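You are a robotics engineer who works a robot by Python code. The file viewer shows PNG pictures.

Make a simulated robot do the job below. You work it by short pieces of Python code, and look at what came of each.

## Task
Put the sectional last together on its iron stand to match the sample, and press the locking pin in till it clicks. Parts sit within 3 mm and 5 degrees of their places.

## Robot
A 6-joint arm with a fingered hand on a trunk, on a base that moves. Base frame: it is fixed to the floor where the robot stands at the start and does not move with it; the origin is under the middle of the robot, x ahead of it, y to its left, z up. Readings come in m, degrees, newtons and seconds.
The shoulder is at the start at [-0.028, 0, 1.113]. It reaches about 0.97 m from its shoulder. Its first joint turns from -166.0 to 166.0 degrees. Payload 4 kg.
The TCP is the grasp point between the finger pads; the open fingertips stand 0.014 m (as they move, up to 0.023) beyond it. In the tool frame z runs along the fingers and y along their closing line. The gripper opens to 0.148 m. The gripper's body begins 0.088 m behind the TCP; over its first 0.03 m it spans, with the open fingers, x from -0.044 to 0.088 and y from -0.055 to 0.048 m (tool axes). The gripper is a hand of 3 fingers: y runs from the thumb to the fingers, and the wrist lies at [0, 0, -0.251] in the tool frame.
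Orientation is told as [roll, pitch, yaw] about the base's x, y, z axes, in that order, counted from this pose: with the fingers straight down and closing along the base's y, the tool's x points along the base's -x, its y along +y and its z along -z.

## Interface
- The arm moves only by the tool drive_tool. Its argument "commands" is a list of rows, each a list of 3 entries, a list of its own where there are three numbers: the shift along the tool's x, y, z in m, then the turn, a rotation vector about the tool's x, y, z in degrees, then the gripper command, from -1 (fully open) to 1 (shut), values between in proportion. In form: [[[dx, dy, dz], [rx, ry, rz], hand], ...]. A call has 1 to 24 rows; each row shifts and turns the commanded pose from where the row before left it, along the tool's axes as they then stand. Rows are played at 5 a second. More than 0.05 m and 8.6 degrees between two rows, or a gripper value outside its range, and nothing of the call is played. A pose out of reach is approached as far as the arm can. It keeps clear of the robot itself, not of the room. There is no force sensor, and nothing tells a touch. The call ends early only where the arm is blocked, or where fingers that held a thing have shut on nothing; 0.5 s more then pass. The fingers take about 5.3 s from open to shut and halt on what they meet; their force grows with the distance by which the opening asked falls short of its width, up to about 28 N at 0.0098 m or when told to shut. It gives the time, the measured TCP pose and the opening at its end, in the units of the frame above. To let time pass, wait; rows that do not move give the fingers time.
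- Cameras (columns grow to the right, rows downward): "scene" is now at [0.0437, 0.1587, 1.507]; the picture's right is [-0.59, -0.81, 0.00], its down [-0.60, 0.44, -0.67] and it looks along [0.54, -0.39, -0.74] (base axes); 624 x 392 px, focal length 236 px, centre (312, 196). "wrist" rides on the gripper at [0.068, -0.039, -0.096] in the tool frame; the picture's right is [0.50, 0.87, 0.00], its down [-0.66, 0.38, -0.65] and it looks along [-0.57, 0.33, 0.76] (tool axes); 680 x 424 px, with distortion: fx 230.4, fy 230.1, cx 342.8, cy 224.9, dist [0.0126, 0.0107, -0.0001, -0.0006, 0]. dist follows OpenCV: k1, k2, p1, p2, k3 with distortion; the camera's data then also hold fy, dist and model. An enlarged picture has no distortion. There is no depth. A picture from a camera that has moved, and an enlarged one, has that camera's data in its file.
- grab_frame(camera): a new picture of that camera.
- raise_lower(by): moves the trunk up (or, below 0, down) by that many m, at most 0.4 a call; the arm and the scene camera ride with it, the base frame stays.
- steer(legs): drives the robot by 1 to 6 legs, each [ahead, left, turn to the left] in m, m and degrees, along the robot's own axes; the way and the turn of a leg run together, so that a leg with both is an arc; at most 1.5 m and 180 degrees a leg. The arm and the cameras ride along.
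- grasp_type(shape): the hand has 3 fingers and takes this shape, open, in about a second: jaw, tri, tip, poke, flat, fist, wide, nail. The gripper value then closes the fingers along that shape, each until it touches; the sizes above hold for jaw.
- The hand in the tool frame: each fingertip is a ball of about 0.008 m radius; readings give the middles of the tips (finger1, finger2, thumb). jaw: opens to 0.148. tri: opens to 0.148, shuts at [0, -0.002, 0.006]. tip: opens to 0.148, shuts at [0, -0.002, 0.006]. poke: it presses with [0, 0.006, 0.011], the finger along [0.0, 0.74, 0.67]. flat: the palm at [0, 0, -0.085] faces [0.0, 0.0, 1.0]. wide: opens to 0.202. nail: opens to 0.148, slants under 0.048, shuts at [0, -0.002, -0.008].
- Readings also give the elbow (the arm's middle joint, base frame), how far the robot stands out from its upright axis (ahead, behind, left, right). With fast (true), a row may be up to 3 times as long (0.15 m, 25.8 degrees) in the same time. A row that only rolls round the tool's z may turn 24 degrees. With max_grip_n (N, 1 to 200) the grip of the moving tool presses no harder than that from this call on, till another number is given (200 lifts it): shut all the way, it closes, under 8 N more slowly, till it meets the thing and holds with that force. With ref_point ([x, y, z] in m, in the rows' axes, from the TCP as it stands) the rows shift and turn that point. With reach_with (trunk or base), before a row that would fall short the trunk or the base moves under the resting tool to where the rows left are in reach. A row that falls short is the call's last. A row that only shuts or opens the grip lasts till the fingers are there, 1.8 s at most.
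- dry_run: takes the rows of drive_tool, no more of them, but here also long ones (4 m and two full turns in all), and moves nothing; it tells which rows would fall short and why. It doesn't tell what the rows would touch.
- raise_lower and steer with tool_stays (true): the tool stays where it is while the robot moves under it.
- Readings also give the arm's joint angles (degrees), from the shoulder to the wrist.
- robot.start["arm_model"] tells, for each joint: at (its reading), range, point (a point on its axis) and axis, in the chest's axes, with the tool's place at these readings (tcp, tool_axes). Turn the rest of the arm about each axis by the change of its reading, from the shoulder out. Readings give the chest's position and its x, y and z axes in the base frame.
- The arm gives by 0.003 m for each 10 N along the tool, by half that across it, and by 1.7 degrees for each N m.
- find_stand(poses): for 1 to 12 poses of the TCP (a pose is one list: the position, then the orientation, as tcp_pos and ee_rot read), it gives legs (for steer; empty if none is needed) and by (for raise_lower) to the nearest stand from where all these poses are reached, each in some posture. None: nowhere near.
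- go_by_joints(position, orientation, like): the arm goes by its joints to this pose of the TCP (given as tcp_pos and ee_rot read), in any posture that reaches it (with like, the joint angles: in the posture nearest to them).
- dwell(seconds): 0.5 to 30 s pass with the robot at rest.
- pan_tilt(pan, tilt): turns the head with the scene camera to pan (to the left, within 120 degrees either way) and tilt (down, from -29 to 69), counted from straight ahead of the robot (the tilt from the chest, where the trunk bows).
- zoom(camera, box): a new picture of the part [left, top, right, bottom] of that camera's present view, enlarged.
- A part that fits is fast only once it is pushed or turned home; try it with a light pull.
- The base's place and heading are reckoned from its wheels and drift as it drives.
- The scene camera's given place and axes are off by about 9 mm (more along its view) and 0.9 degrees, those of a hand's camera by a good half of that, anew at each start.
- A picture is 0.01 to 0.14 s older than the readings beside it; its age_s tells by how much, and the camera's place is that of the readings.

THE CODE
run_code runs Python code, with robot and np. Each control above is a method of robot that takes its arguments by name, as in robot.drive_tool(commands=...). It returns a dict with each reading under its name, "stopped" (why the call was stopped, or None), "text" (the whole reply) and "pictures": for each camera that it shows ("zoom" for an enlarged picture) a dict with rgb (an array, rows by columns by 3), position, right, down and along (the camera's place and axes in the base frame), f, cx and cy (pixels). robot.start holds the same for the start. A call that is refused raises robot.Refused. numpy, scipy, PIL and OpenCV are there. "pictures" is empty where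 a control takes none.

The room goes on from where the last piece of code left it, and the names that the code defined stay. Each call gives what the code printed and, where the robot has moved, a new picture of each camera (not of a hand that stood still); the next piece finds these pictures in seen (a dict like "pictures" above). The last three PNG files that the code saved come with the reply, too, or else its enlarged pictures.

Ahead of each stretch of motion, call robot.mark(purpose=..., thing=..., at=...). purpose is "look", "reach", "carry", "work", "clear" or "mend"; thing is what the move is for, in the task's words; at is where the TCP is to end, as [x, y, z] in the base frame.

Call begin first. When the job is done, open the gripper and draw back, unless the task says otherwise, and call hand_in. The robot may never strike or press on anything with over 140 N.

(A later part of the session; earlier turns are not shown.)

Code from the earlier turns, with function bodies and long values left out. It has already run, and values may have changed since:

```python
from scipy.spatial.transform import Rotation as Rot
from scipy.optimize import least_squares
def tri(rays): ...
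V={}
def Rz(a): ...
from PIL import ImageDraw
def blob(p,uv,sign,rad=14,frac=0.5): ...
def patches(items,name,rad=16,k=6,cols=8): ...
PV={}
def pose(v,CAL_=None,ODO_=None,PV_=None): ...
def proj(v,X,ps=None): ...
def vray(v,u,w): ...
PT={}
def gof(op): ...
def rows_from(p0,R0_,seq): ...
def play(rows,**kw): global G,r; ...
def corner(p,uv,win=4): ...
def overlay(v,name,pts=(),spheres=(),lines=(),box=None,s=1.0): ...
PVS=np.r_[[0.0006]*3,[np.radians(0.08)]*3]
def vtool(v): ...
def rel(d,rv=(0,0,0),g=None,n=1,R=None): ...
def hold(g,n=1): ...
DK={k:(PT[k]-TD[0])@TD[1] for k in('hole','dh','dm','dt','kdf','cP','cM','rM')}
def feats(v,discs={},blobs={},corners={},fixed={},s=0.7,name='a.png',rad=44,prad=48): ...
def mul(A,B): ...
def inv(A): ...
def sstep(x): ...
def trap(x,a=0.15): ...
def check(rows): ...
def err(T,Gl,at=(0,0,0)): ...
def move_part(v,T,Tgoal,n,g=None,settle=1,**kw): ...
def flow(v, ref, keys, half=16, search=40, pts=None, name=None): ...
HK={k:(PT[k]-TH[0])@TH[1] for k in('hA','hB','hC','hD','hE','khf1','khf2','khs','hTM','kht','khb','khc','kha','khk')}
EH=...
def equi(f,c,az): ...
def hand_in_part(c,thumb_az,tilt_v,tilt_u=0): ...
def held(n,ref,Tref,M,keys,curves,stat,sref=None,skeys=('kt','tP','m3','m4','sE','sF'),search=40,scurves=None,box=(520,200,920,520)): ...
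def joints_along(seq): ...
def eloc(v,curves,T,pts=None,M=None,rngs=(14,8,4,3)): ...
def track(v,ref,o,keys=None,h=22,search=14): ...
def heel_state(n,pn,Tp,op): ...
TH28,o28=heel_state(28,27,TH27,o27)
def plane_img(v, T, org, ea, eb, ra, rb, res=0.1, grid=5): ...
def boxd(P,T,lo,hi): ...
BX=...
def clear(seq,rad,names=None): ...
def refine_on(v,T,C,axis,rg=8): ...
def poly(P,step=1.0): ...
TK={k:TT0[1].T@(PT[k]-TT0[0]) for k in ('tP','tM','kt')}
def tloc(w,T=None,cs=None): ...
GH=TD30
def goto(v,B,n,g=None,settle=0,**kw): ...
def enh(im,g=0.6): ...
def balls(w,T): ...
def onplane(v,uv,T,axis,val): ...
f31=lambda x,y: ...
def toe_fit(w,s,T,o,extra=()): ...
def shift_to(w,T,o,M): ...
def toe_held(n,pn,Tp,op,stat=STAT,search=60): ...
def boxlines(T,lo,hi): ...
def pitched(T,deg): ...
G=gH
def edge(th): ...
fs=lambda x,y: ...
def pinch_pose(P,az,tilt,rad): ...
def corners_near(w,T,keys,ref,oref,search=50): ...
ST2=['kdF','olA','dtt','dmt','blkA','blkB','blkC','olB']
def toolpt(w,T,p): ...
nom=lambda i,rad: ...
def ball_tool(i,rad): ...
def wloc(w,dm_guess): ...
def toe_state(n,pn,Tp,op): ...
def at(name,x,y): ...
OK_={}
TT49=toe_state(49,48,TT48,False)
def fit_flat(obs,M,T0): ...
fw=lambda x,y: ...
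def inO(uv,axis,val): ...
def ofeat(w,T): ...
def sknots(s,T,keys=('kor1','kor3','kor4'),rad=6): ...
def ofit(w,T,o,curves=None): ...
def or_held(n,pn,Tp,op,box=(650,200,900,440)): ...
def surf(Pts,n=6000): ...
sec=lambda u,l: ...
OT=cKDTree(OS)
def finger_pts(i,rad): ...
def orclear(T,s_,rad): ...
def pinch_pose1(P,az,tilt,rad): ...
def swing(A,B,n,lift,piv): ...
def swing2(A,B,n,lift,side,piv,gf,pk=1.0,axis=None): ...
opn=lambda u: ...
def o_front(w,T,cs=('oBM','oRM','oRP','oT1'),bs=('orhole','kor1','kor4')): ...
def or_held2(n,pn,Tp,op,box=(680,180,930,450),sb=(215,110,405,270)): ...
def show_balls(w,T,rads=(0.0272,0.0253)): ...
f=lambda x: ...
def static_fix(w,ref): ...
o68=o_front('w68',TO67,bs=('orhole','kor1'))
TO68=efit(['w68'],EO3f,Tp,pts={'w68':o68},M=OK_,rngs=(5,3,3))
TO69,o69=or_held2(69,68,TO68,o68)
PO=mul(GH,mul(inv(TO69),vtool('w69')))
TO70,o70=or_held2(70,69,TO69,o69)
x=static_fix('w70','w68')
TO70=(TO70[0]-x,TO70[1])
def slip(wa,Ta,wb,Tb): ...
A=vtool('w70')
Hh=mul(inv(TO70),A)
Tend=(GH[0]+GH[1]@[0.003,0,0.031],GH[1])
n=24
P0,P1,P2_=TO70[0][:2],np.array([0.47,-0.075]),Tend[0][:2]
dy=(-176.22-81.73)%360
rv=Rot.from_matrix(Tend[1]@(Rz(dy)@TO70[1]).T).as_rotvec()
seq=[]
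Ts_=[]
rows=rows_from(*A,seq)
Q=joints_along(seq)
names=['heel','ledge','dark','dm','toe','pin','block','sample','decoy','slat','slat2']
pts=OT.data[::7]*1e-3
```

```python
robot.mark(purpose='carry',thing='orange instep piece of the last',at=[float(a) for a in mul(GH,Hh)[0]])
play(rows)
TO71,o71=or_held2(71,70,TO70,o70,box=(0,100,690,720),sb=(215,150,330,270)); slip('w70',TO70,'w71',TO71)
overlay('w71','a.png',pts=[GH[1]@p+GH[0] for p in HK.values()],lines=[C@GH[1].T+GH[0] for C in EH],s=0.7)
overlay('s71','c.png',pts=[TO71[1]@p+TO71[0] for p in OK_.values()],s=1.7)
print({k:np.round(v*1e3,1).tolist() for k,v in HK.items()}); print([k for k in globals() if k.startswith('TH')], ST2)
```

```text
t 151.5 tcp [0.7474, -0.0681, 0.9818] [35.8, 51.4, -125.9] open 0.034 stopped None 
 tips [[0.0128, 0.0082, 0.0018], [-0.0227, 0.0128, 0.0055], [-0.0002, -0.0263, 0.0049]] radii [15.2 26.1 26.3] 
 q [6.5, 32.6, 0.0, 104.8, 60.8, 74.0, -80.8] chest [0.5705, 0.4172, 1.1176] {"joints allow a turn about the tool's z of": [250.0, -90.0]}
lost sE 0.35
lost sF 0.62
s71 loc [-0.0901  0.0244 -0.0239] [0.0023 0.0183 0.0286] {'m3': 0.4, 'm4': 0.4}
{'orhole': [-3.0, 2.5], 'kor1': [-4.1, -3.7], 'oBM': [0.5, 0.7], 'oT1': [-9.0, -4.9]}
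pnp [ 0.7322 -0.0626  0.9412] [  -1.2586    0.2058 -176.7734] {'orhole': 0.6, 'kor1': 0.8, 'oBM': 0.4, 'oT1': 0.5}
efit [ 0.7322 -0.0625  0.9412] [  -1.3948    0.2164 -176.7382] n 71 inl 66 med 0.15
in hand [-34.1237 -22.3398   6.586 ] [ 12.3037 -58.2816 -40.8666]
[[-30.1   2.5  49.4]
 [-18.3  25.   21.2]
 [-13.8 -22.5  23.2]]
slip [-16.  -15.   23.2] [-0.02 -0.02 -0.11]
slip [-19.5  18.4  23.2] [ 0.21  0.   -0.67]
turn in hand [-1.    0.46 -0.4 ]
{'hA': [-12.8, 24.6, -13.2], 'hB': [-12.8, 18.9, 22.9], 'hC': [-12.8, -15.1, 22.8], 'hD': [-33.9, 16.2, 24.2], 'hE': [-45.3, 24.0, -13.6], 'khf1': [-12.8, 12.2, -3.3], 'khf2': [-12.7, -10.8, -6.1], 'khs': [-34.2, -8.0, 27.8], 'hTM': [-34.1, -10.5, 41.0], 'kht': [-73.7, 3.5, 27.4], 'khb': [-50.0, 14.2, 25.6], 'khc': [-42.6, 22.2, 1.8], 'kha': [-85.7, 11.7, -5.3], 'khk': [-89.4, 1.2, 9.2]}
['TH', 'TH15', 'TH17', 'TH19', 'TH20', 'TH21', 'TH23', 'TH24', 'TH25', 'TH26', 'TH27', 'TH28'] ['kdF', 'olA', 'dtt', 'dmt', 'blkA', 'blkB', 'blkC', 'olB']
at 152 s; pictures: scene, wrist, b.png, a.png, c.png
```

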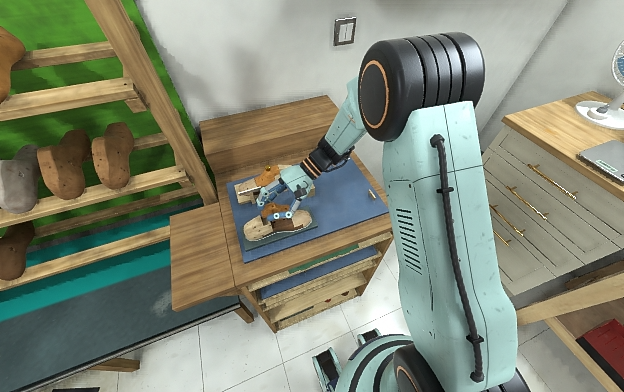

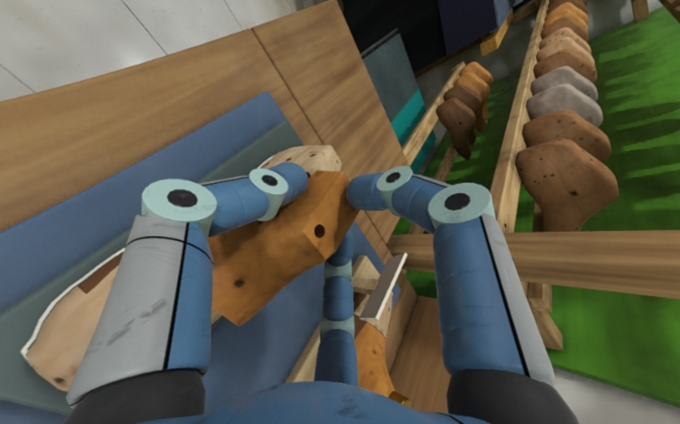

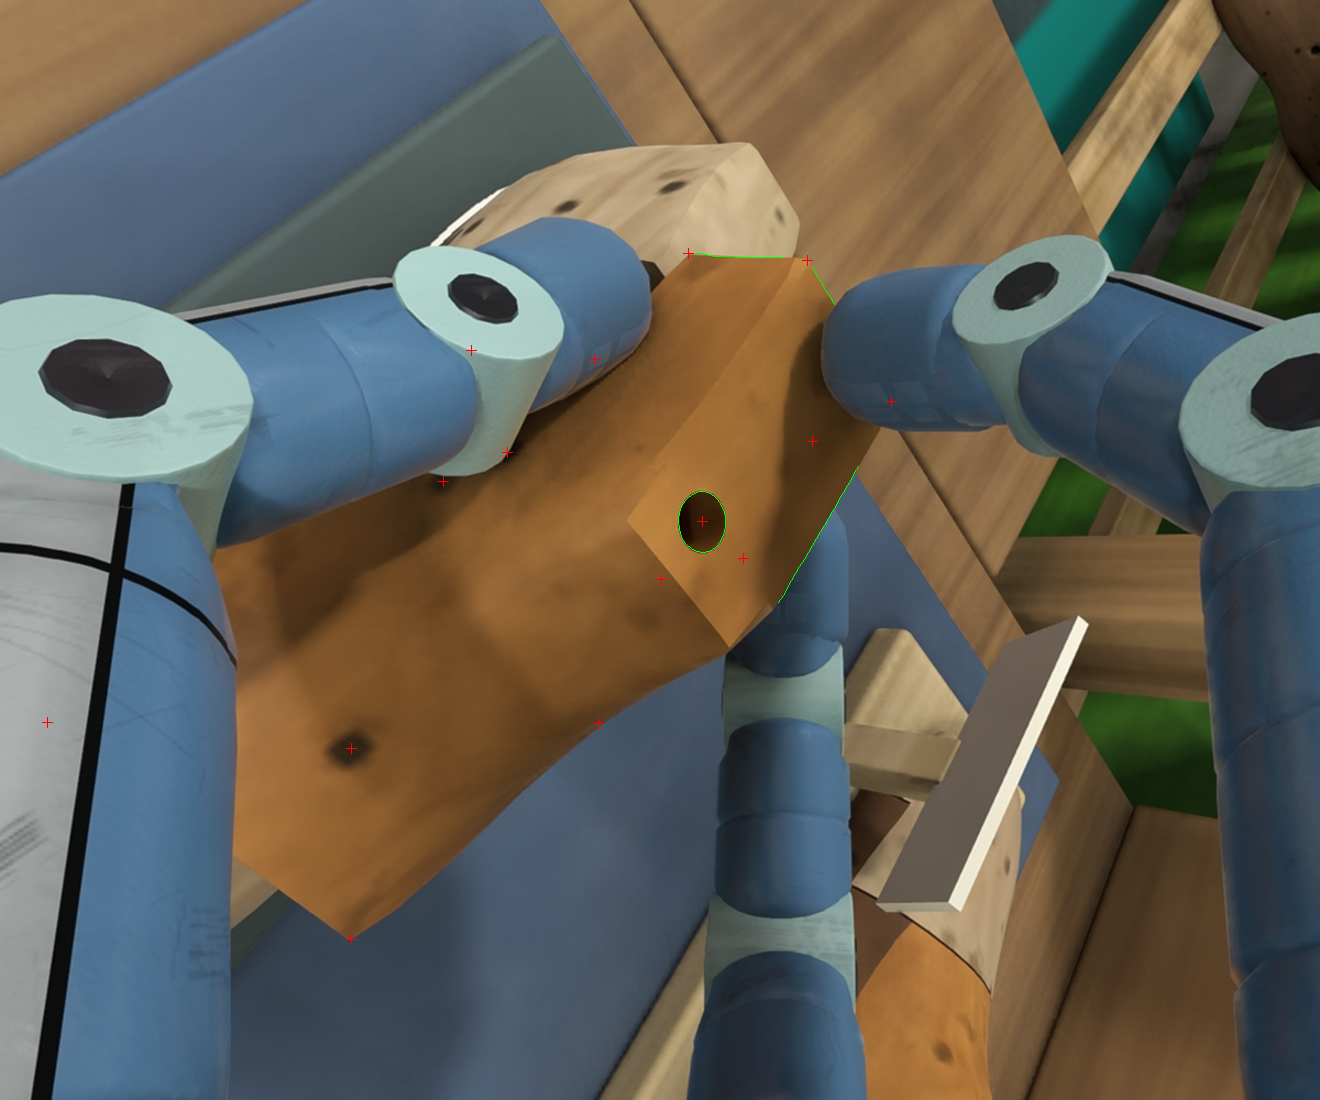

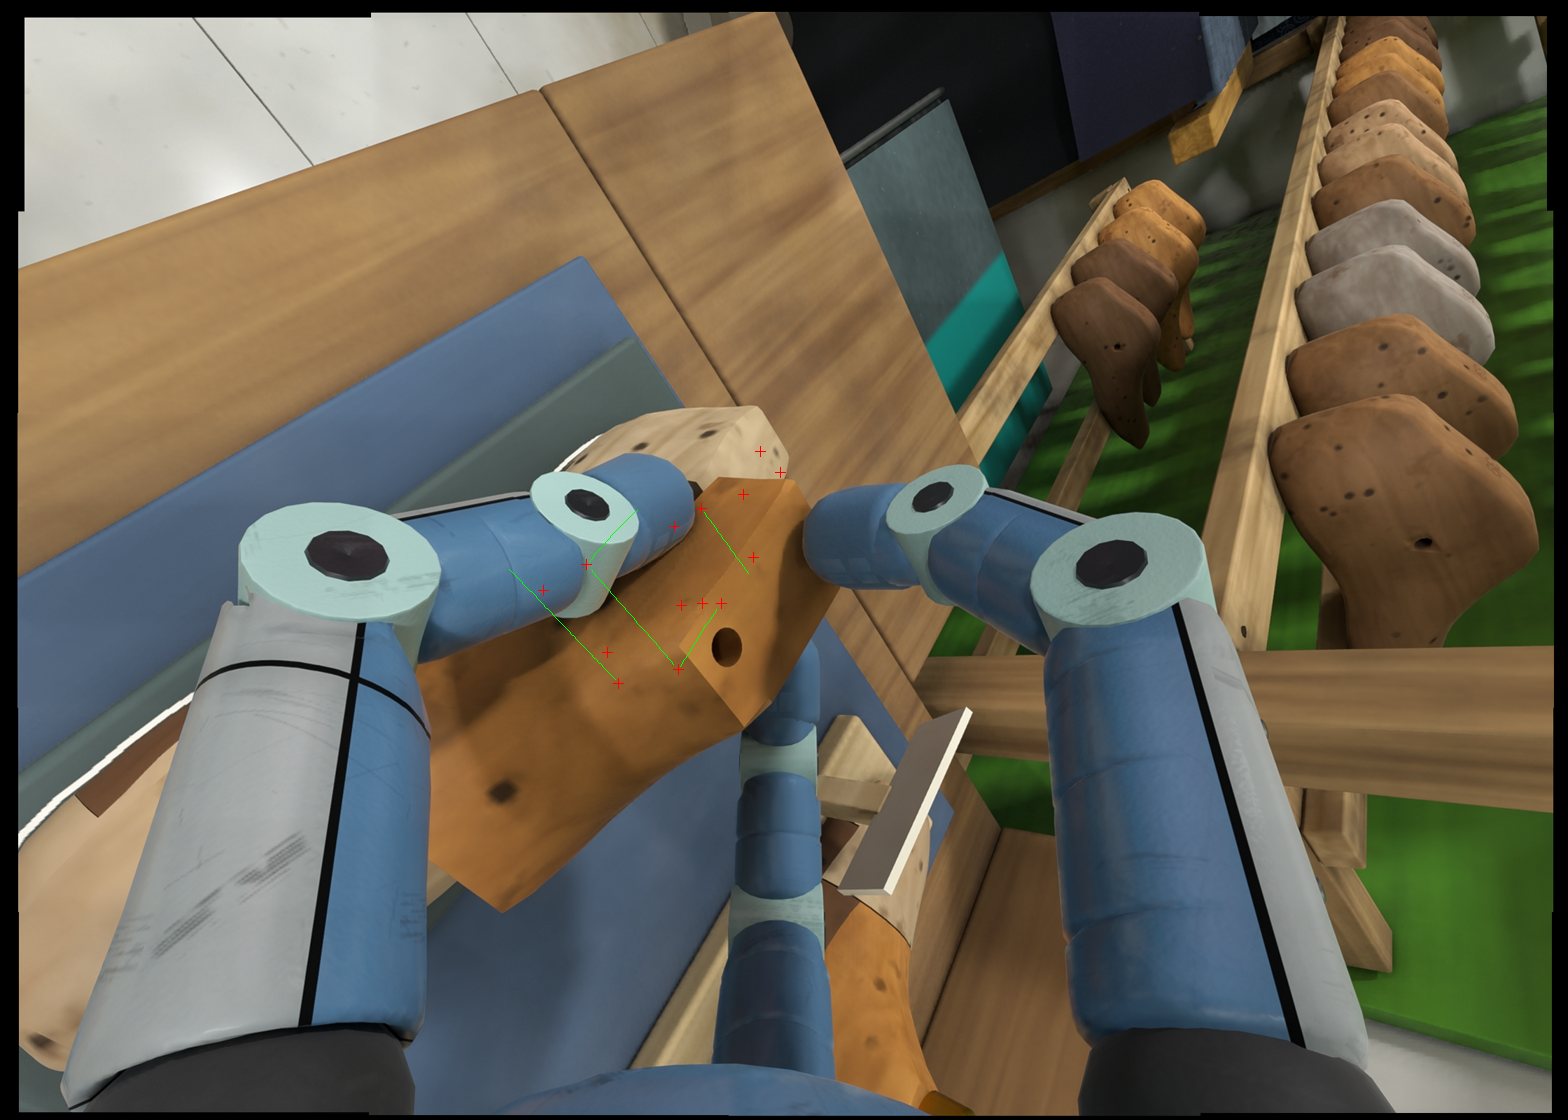

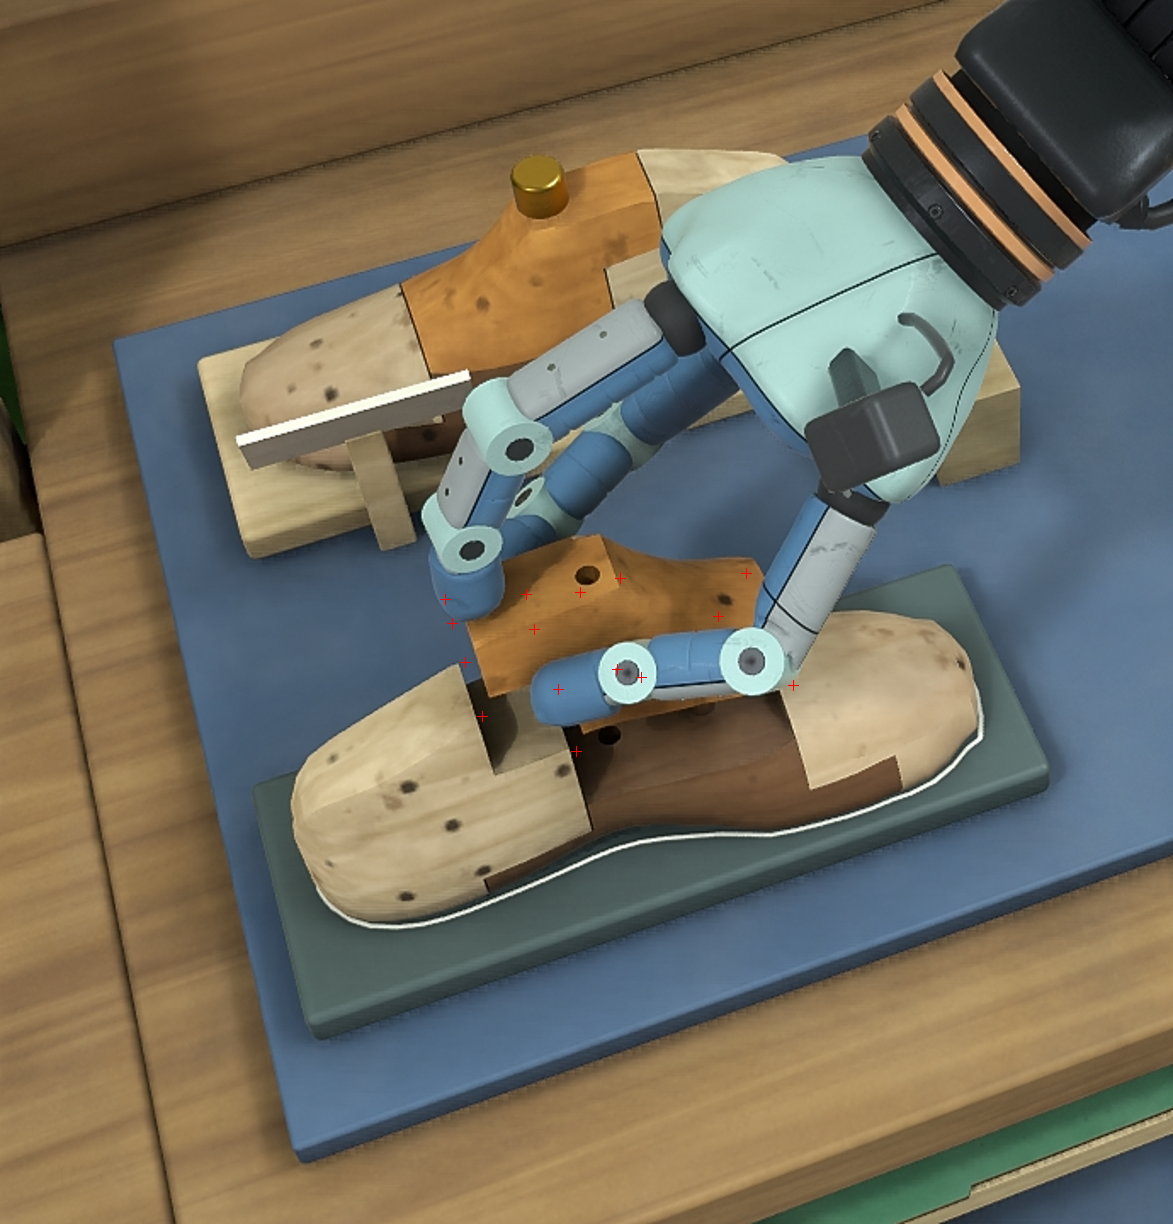

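```python
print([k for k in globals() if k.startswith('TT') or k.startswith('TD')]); print({k:np.round(v*1e3,1).tolist() for k,v in TK.items()}); print({k:np.round(v*1e3,1).tolist() for k,v in DK.items()})
os71={'orhole':blob(V['s71'],np.array([587,574])/1.7,-1,rad=10),'kor1':blob(V['s71'],np.array([725,599])/1.7,-1,rad=6),'oBM':corner(V['s71'],np.array([489,697])/1.7,2),'oCM':corner(V['s71'],np.array([583,733])/1.7,2)}
kht=blob(V['w71'],np.array([777,452])/.7,-1,rad=14)
f=lambda x:np.concatenate([(proj('s71',TO71[1]@OK_[k]+TO71[0]+x)-os71[k])*2 for k in os71]+[proj('w71',GH[1]@HK['kht']+GH[0]-x)-kht])
s=least_squares(f,np.zeros(3),x_scale=1e-3); print(s.x*1e3,np.round(s.fun,1))
PV['w71'][:3]+=s.x; TO71=(TO71[0]+s.x,TO71[1])
im=overlay('w71','a.png',pts=list(PT.values()),s=0.7); d=ImageDraw.Draw(im)
t_,Rc=pose('w71')
for k,p in PT.items():
    if (p-t_)@Rc[:,2]>0.01:
        uv=proj('w71',p)*.7
        if 0<uv[0]<1568 and 0<uv[1]<1120: d.text(tuple(uv+4),k,fill='yellow')
im.save('a.png')
```

```text
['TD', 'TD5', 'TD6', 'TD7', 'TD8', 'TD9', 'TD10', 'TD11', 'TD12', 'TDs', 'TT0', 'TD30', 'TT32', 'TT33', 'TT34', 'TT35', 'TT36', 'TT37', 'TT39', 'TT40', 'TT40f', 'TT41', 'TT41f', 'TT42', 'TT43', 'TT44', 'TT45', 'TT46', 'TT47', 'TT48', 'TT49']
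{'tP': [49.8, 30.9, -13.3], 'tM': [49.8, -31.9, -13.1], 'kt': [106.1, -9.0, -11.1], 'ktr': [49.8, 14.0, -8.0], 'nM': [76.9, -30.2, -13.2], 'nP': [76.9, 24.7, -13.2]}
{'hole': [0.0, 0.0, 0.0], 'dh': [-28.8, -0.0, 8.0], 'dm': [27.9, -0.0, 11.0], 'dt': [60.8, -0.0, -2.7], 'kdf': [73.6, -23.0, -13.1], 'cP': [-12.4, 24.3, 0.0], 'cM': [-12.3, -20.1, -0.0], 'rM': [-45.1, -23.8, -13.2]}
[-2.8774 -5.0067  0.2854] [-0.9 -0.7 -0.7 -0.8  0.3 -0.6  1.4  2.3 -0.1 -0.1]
at 152 s; pictures: a.png
```

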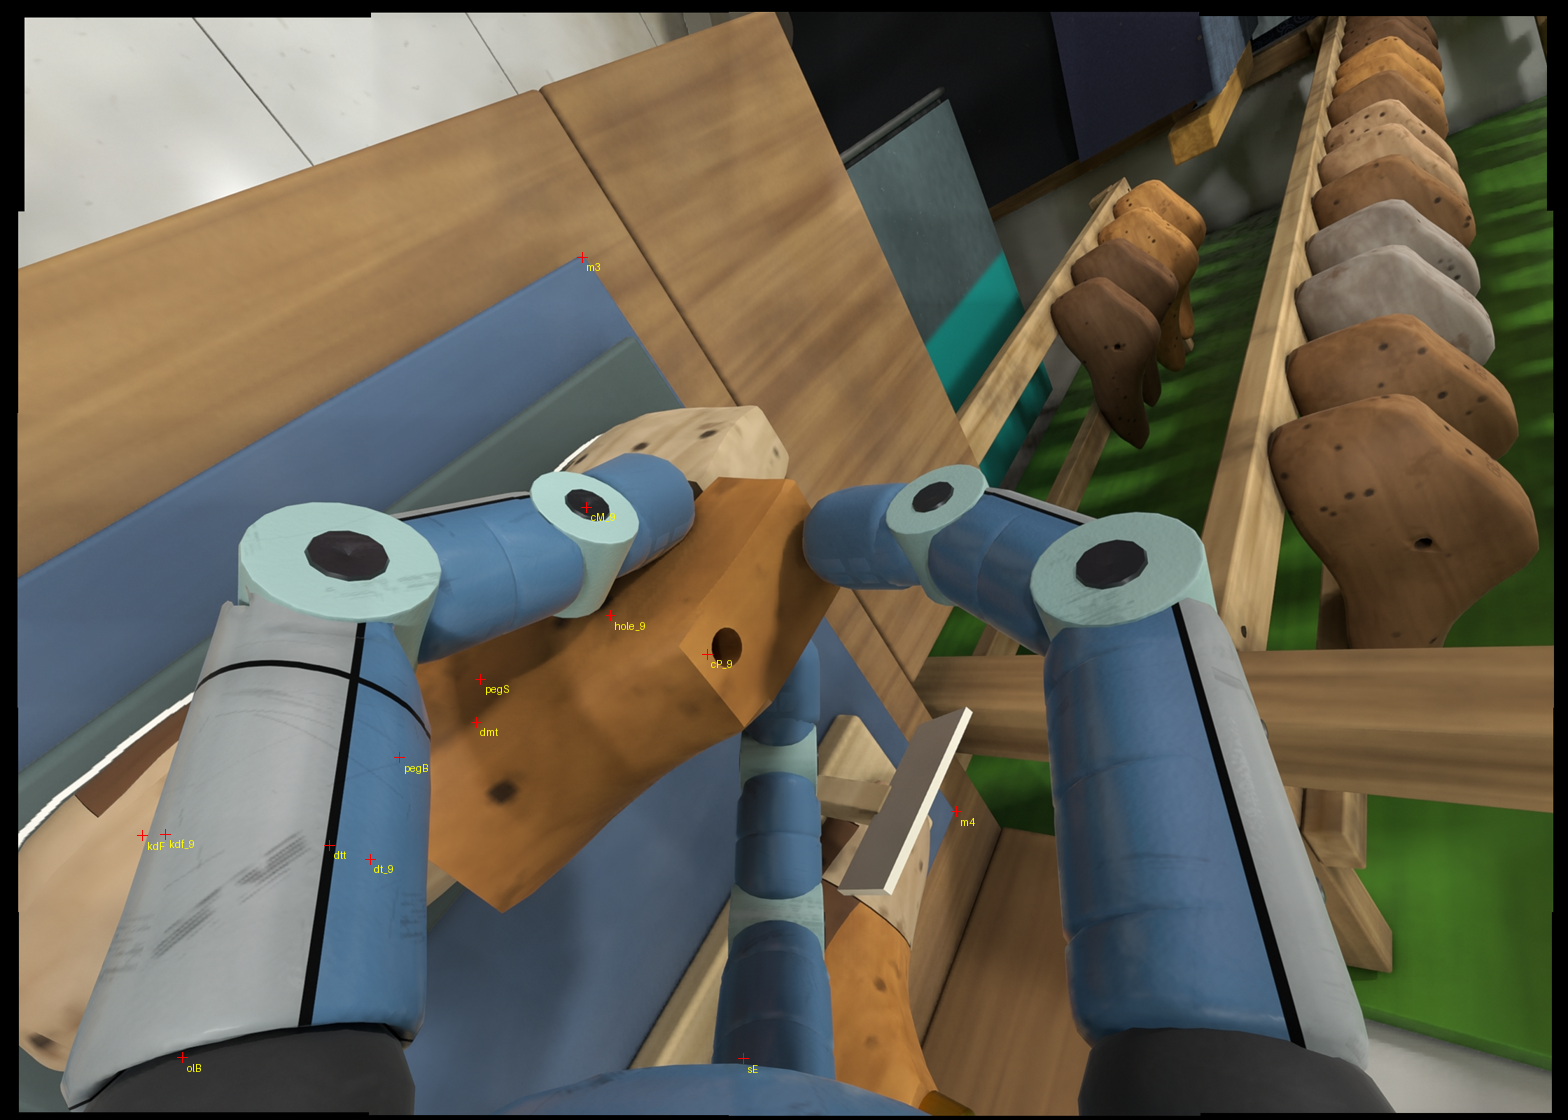

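```python
err(TH28,GH,at=(-0.02,0,0.02)); err(TT49,GH,at=(0.05,0,0))
ow=feats('w71',blobs={'kt':(40,1040)},corners={'nM':(97,817),'m3':(582,257),'m4':(956,811),'sg1':(838,892),'sg2':(972,713)})
for k,uv in {'kht':(777,452),'hk1':(709,433),'hk2':(641,446)}.items(): ow[k]=blob(V['w71'],np.array(uv)/.7,-1,rad=14 if k=='kht' else 22)
S='s71'; osn={k:blob(V[S],np.array(uv)/1.7,-1,rad=7) for k,uv in {'hk1':(407,787),'hk2':(452,825),'kht':(332,758),'hole':(609,736),'kt':(960,664)}.items()}
osn.update({k:corner(V[S],np.array(uv)/1.7,2) for k,uv in {'nM':(896,756),'sg1':(470,372),'sg2':(236,437),'m3':(300,1158),'m4':(114,341),'tM':(811,789)}.items()})
patches([(k,V[S],uv) for k,uv in {**osn,**os71}.items()],'b.png',rad=24,k=4)
W3={'kht':TH28[1]@HK['kht']+TH28[0],'kt':TT49[1]@TK['kt']+TT49[0],'nM':TT49[1]@TK['nM']+TT49[0],'tM':TT49[1]@TK['tM']+TT49[0],'m3':PT['m3'],'m4':PT['m4'],'hole':GH[0]}
print('wrist',{k:np.round(proj('w71',W3[k])-ow[k],1).tolist() for k in ow if k in W3})
print('scene',{k:np.round(proj(S,W3[k])-osn[k],1).tolist() for k in osn if k in W3})
print(PVS)
```

```text
offset mm [-0.2256 -0.0754 -0.27  ] deg [-0.2979 -1.0676 -0.4014]
offset mm [-0.863  -0.3422 -0.5831] deg [-0.0459 -0.9286 -0.4119]
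wrist {'kt': [-9.0, 1.1], 'nM': [-7.3, 2.6], 'm3': [-0.0, 2.6], 'm4': [2.3, -0.0], 'kht': [2.5, 1.8]}
scene {'kht': [0.6, -1.7], 'hole': [0.3, -0.3], 'kt': [2.1, 1.3], 'nM': [2.0, 0.7], 'm3': [-3.2, -8.4], 'm4': [-1.2, 0.5], 'tM': [1.8, 0.1]}
[0.0006 0.0006 0.0006 0.0014 0.0014 0.0014]
at 152 s; pictures: a.png, b.png
```

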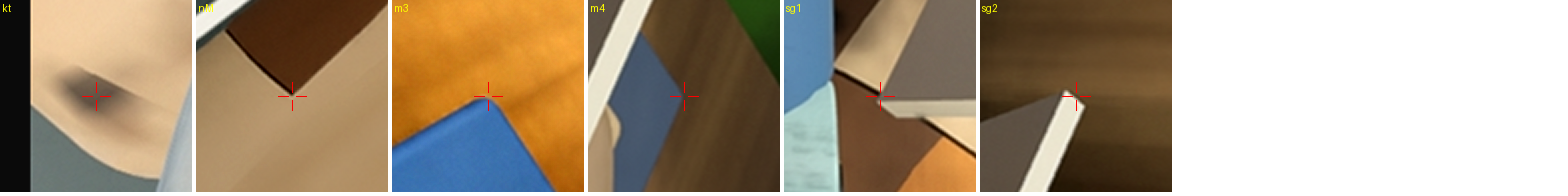

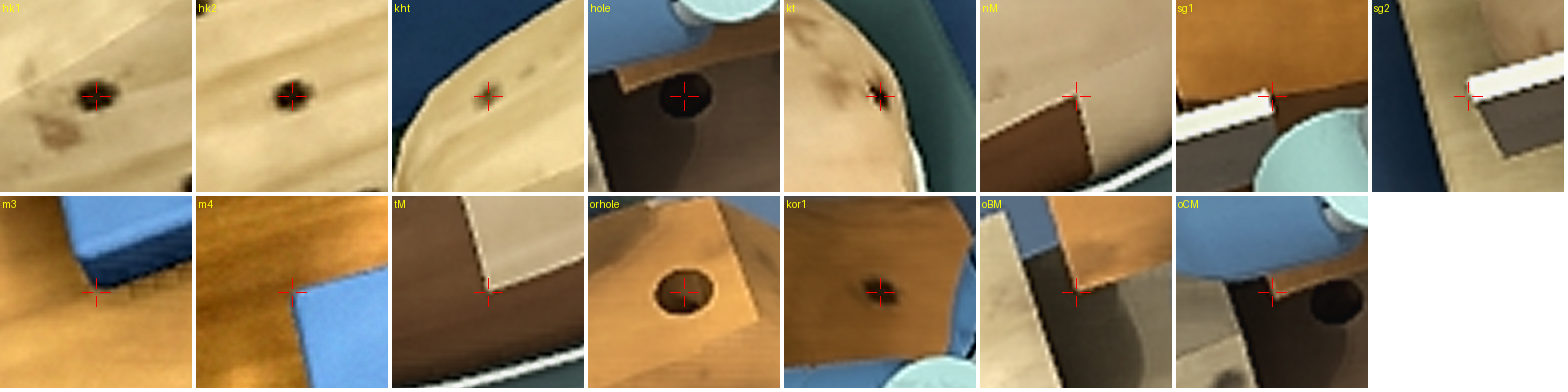

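```python
g_=lambda p:GH[1]@p+GH[0]
W3={'kht':g_(HK['kht']),'kt':g_(TK['kt']),'nM':g_(TK['nM']),'tM':g_(TK['tM']),'m3':PT['m3'],'m4':PT['m4'],'hole':GH[0]}
print('wrist',{k:np.round(proj('w71',W3[k])-ow[k],1).tolist() for k in ow if k in W3})
print('scene',{k:np.round(proj(S,W3[k])-osn[k],1).tolist() for k in osn if k in W3})
for k in ('sg1','sg2'): ow.pop(k,None); osn.pop(k,None)
osn.pop('m3',None); os71.pop('oCM',None)
def seat_fit(w,S,T,ow,osn,oso,free=('hk1','hk2')):
    Hh=mul(inv(vtool(w)),T); pw,ps=PV[w].copy(),PV[S].copy(); X0={k:tri([vray(w,*ow[k]),vray(S,*osn[k])])[0] for k in free}
    def f(x):
        PV[w]=pw+x[:6]; PV[S]=ps+np.r_[x[6:9],0,0,0]; X={**W3,**{k:X0[k]+x[9+3*i:12+3*i] for i,k in enumerate(free)}}; T_=mul(vtool(w),Hh)
        return np.concatenate([(proj(w,X[k])-ow[k])/(3 if k=='kt' else 1.5) for k in ow]+[(proj(S,X[k])-osn[k])/0.5 for k in osn]+[(proj(S,T_[1]@OK_[k]+T_[0])-oso[k])/0.4 for k in oso]+[x[3:6]/0.003,x[6:9]/0.0004])
    s=least_squares(f,np.zeros(9+3*len(free)),x_scale=1e-3,loss='soft_l1'); f(s.x); print(np.round(s.x[:9]*1e3,2),np.round(s.fun,1)); T_=mul(vtool(w),Hh)
    E=mul(inv(GH),T_); print('in last frame',np.round(E[0]*1e3,2),np.round(np.degrees(Rot.from_matrix(E[1]).as_rotvec()),2),'at dowel',np.round((E[0]+E[1]@[0.02785,0,0]-[0.02785,0,0])*1e3,2))
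    return T_,{k:X0[k]+s.x[9+3*i:12+3*i] for i,k in enumerate(free)}
TO71,Xf=seat_fit('w71','s71',TO71,ow,osn,os71); print({k:np.round(GH[1].T@(p-GH[0])*1e3,1) for k,p in Xf.items()}); print(list(ow),list(osn),list(os71))
```

```text
wrist {'kt': [-3.8, 1.2], 'nM': [-5.0, 0.4], 'm3': [-0.0, 2.6], 'm4': [2.3, -0.0], 'kht': [-0.1, -0.1]}
scene {'kht': [0.3, 0.1], 'hole': [0.3, -0.3], 'kt': [0.9, -0.1], 'nM': [1.2, 0.1], 'm3': [-3.2, -8.4], 'm4': [-1.2, 0.5], 'tM': [1.1, 0.3]}
[-0.33  0.73 -0.06 -3.09 -0.65 -1.26 -0.25  0.2   0.14] [ 0.4 -0.  -0.7  0.   0.2  1.2  0.4 -1.1  0.4  0.1  0.2  0.   0.1  0.   0.1  0.1  0.1  0.1 -0.5  0.  -0.5 -0.6  0.6 -0.3  1.2  0.1 -3.1  1.   1.   0.5 -0.4
 -0.  -0.3 -0.2  0.8 -0.2 -1.  -0.2 -0.4 -0.6  0.5  0.3]
in last frame [ 4.22  2.48 30.66] [-1.21  0.25 -0.59] at dowel [ 4.22  2.19 30.54]
{'hk1': array([-56.7, -13.3,  27.4]), 'hk2': array([-48.9, -19.3,  11.2])}
['kt', 'nM', 'm3', 'm4', 'kht', 'hk1', 'hk2'] ['hk1', 'hk2', 'kht', 'hole', 'kt', 'nM', 'm4', 'tM'] ['orhole', 'kor1', 'oBM']
at 152 s; pictures: none, as the robot has not moved
```

```python
W3.update(Xf)
move_part('w71',TO71,(g_(np.array([0.0009,0,0.0145])),GH[1]),5,settle=1)
def step_meas(n,pn,Tp,op,owp,osnp,osop):
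    w,S,wp,Sp='w%d'%n,'s%d'%n,'w%d'%pn,'s%d'%pn
    T,o=or_held2(n,pn,Tp,op,box=(130,260,620,620),sb=(215,150,330,270)); slip(wp,Tp,w,T); PV[S]=PV[Sp].copy()
    ow_=flow(w,wp,list(owp),pts=W3,search=50); ow_={k:np.array(ow_[k])+(np.array(owp[k])-proj(wp,W3[k])) for k in ow_}
    osn_=track(S,Sp,osnp,h=8,search=4)
    oso_={k:blob(V[S],proj(S,T[1]@OK_[k]+T[0]),-1,rad=rd) for k,rd in (('orhole',12),('kor1',9))}
    oso_={k:blob(V[S],oso_[k],-1,rad=rd) for k,rd in (('orhole',10),('kor1',6))}
    T,_=seat_fit(w,S,T,ow_,osn_,oso_,free=()); print(list(ow_),list(osn_))
    overlay(S,'c.png',pts=[T[1]@p+T[0] for p in OK_.values()],box=(130,260,620,620),s=3)
    return T,o,ow_,osn_,oso_
TO72,o72,ow72,osn72,oso72=step_meas(72,71,TO71,o71,ow,osn,os71)
```

```text
t 152.8 tcp [0.7497, -0.0648, 0.9658] [37.4, 50.0, -123.9] open 0.034 stopped None 
 tips [[0.0128, 0.0082, 0.0018], [-0.0227, 0.0128, 0.0055], [-0.0002, -0.0263, 0.0049]] radii [15.2 26.1 26.3] 
 q [6.3, 33.7, 0.0, 106.0, 61.8, 72.4, -84.6] chest [0.5705, 0.4172, 1.1176] {"joints allow a turn about the tool's z of": [250.0, -80.0]}
lost sE 0.71
lost sF -0.0
s72 loc [-0.0938  0.0221 -0.0283] [0.0034 0.0192 0.0271] {'m3': 0.4, 'm4': 0.4}
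{'orhole': [0.0, -0.0], 'kor1': [-0.6, 0.4], 'oBM': [5.6, -0.1], 'oT1': [-0.1, 0.0]}
pnp [ 0.73   -0.0643  0.926 ] [   1.3823    1.2368 -176.8223] {'orhole': 0.8, 'kor1': 1.3, 'oBM': 0.4, 'oT1': 0.7}
efit [ 0.7297 -0.064   0.9252] [   0.3405    0.2696 -176.3333] n 71 inl 66 med 0.14
in hand [-34.105  -22.3616   6.5142] [ 12.3127 -58.3322 -40.8651]
[[-30.1   2.5  49.4]
 [-18.4  25.1  21.2]
 [-13.9 -22.5  23.2]]
slip [-16.  -15.   23.2] [ 0.04 -0.03  0.03]
slip [-19.5  18.4  23.2] [ 0.04 -0.03  0.03]
turn in hand [ 0.01 -0.05  0.01]
lost m4 0.42
lost hole 0.1755662
{'hk1': [-0.0, 0.1], 'hk2': [-0.0, 0.1], 'kht': [-0.0, -0.0], 'kt': [-0.0, 0.2], 'nM': [-0.0, 0.1], 'm4': [-0.0, 0.0], 'tM': [-0.0, 0.0]}
[ 1.62 -0.44  1.2  -2.32  1.01 -0.14 -0.02  0.14  0.18] [-0.1  0.2 -0.2  0.8  0.9 -0.8 -0.4  0.2  0.1 -0.1 -0.  -0.  -0.1 -0.1 -0.6  0.1  0.3 -0.7  0.9 -0.2 -3.1  1.1  0.7  0.4 -0.   0.   0.1 -0.2 -0.8  0.3 -0.
 -0.1  0.4  0.5]
in last frame [ 1.86  0.05 15.47] [ 0.47  0.2  -0.13] at dowel [ 1.86 -0.01 15.37]
['nM', 'm3', 'kht', 'hk1', 'hk2'] ['hk1', 'hk2', 'kht', 'kt', 'nM', 'm4', 'tM']
at 153 s; pictures: scene, wrist, b.png, c.png
```

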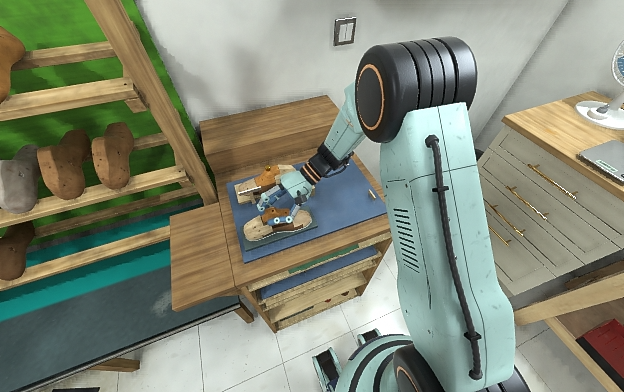

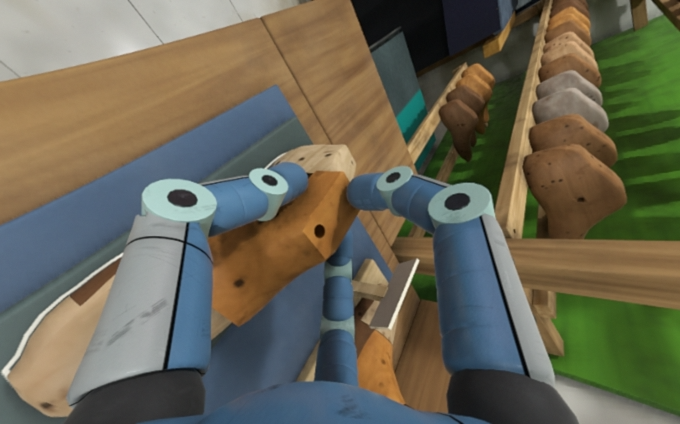

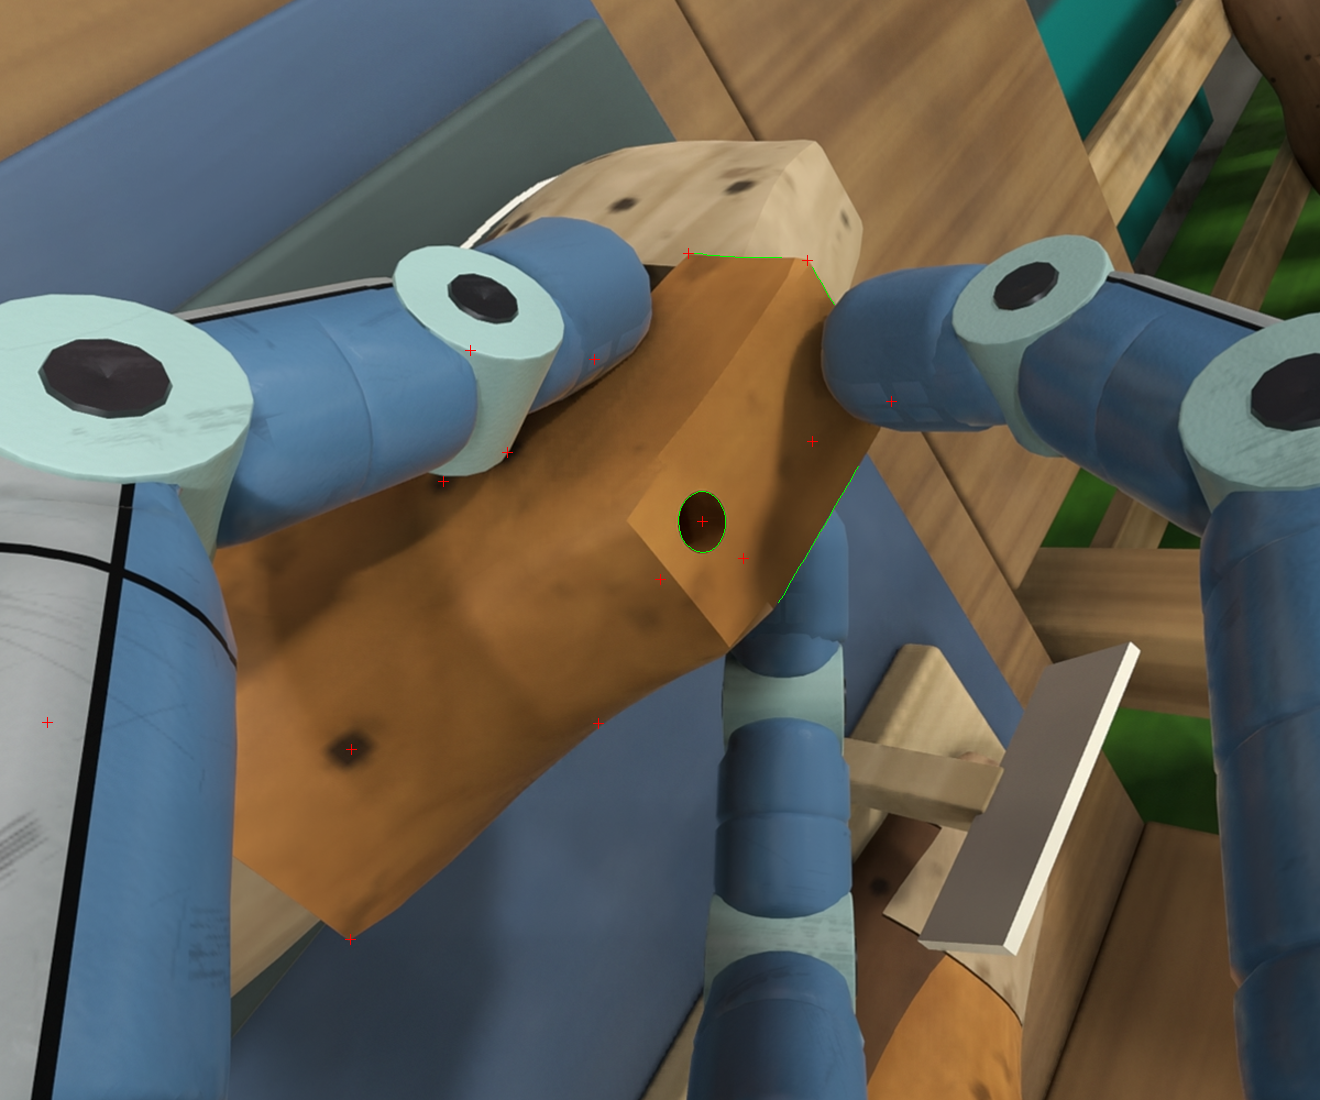

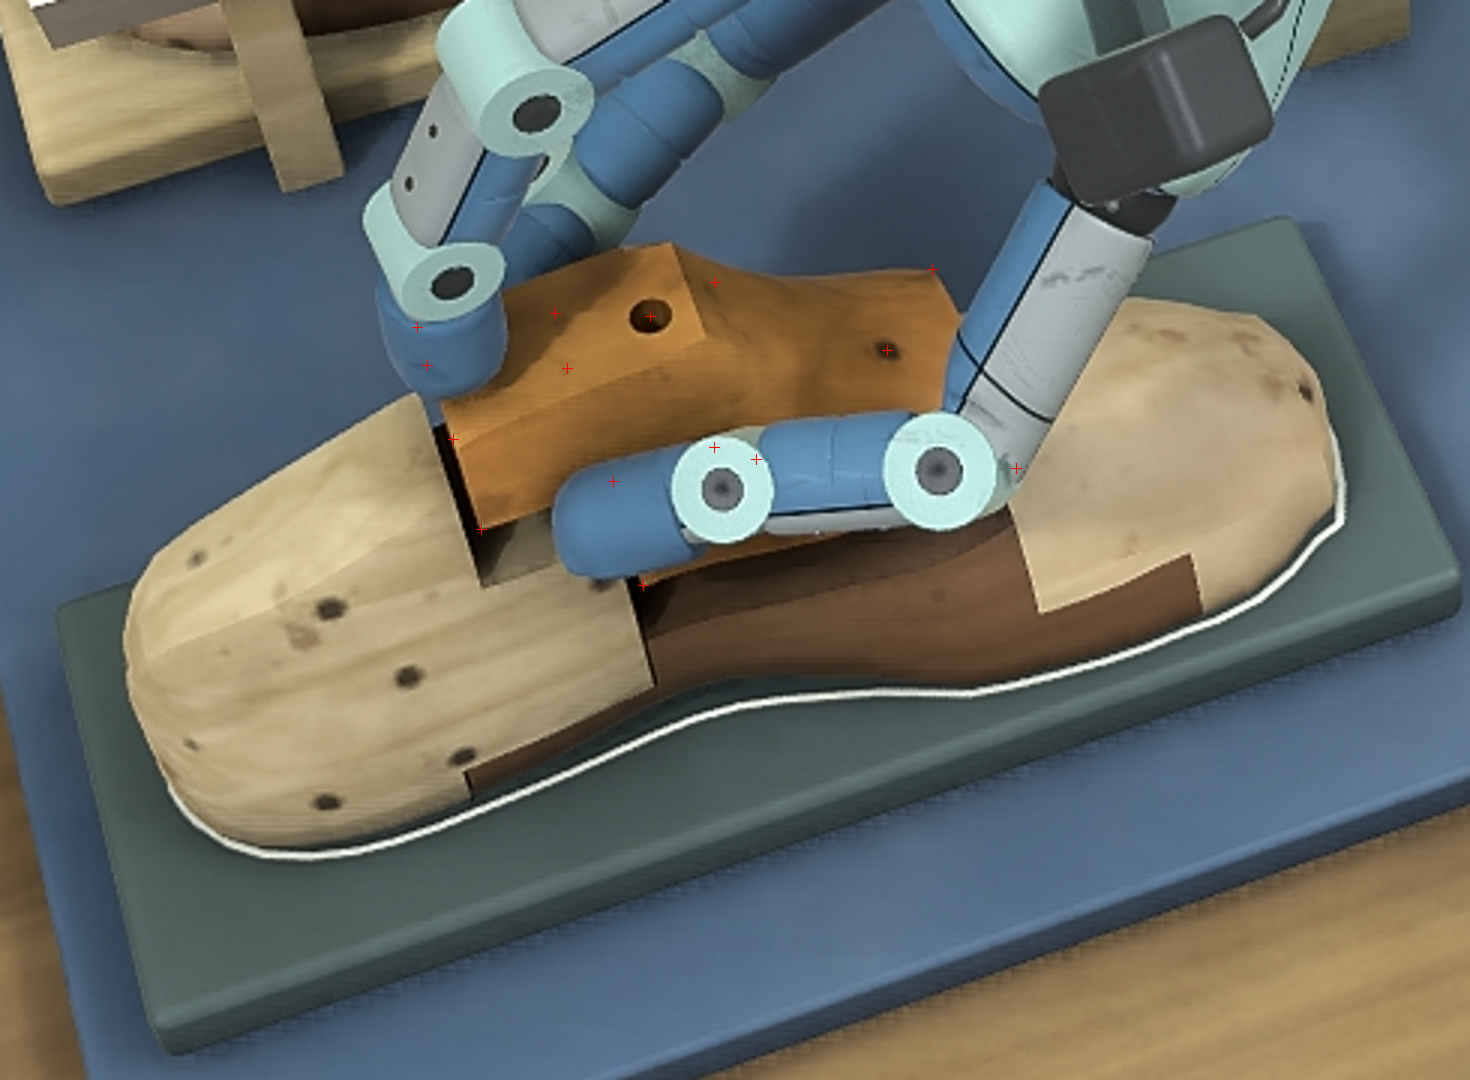

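```python
A=vtool('w72'); Hh=mul(inv(TO72),A)
seq=[(*mul((g_(np.array(p)*1e-3),GH[1]),Hh),G) for p in ([0.9,0,14.2],[0.25,0,12.6],[0.2,0,10.5],[0.2,0,8],[0.2,0,5.5])]
play(rows_from(*A,seq)+hold(G,1))
o72.pop('oBM',None); o72['oBM']=tuple(proj('w72',TO72[1]@OK_['oBM']+TO72[0]))
TO73,o73,ow73,osn73,oso73=step_meas(73,72,TO72,o72,ow72,osn72,oso72)
```

```text
t 154.3 tcp [0.753, -0.0651, 0.9557] [36.6, 50.3, -124.3] open 0.034 stopped None 
 tips [[0.0128, 0.0082, 0.0018], [-0.0227, 0.0128, 0.0055], [-0.0002, -0.0263, 0.0049]] radii [15.2 26.1 26.3] 
 q [5.8, 35.2, 0.0, 105.3, 61.6, 71.9, -84.6] chest [0.5705, 0.4173, 1.1176] {"joints allow a turn about the tool's z of": [250.0, -80.0]}
lost sF -0.47
s73 loc [-0.0902  0.0175 -0.0095] [-0.0014  0.0215  0.0296] {'m3': 0.4, 'm4': 0.3, 'sE': 0.1}
{'orhole': [0.7, -0.2], 'kor1': [-2.3, -1.0], 'oT1': [14.8, -12.1], 'oBM': [9.4, -9.2]}
pnp [ 0.7363 -0.0665  0.9186] [   1.7469    3.6313 -174.9105] {'orhole': 1.6, 'kor1': 6.0, 'oT1': 1.7, 'oBM': 1.1}
efit [ 0.7354 -0.0649  0.9174] [  -1.5365    1.2447 -175.1787] n 59 inl 51 med 0.20
in hand [-32.5683 -23.1693   6.8323] [  8.9575 -57.2135 -38.8078]
[[-30.5   3.1  48.1]
 [-17.8  26.2  20.8]
 [-14.1 -21.4  21.6]]
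slip [-16.  -15.   23.2] [ 0.16 -1.07  1.48]
slip [-19.5  18.4  23.2] [-0.36 -1.14  0.63]
turn in hand [-1.61  1.3   0.87]
{'hk1': [-0.0, -0.0], 'hk2': [-0.0, 0.0], 'kht': [-0.0, -0.0], 'kt': [-0.0, 0.1], 'nM': [-0.0, 0.0], 'm4': [0.1, 0.1], 'tM': [0.0, -0.0]}
[-1.21  0.86 -1.29 -1.37  0.23  5.   -0.01  0.09  0.2 ] [ 0.1  0.   1.2 -0.2 -0.9  0.3 -0.6 -0.4  0.  -0.1 -0.1 -0.3 -0.6  0.   0.  -0.9  0.7 -0.3 -3.   1.   0.5  0.3 -0.9 -0.8  6.5  5.6 -0.5  0.1  1.7 -0.   0.2
  0.5]
in last frame [-1.29 -0.47  5.2 ] [-1.47  1.21  1.34] at dowel [-1.3   0.18  4.6 ]
['m3', 'kht', 'hk1', 'hk2'] ['hk1', 'hk2', 'kht', 'kt', 'nM', 'm4', 'tM']
at 154 s; pictures: scene, wrist, b.png, c.png
```

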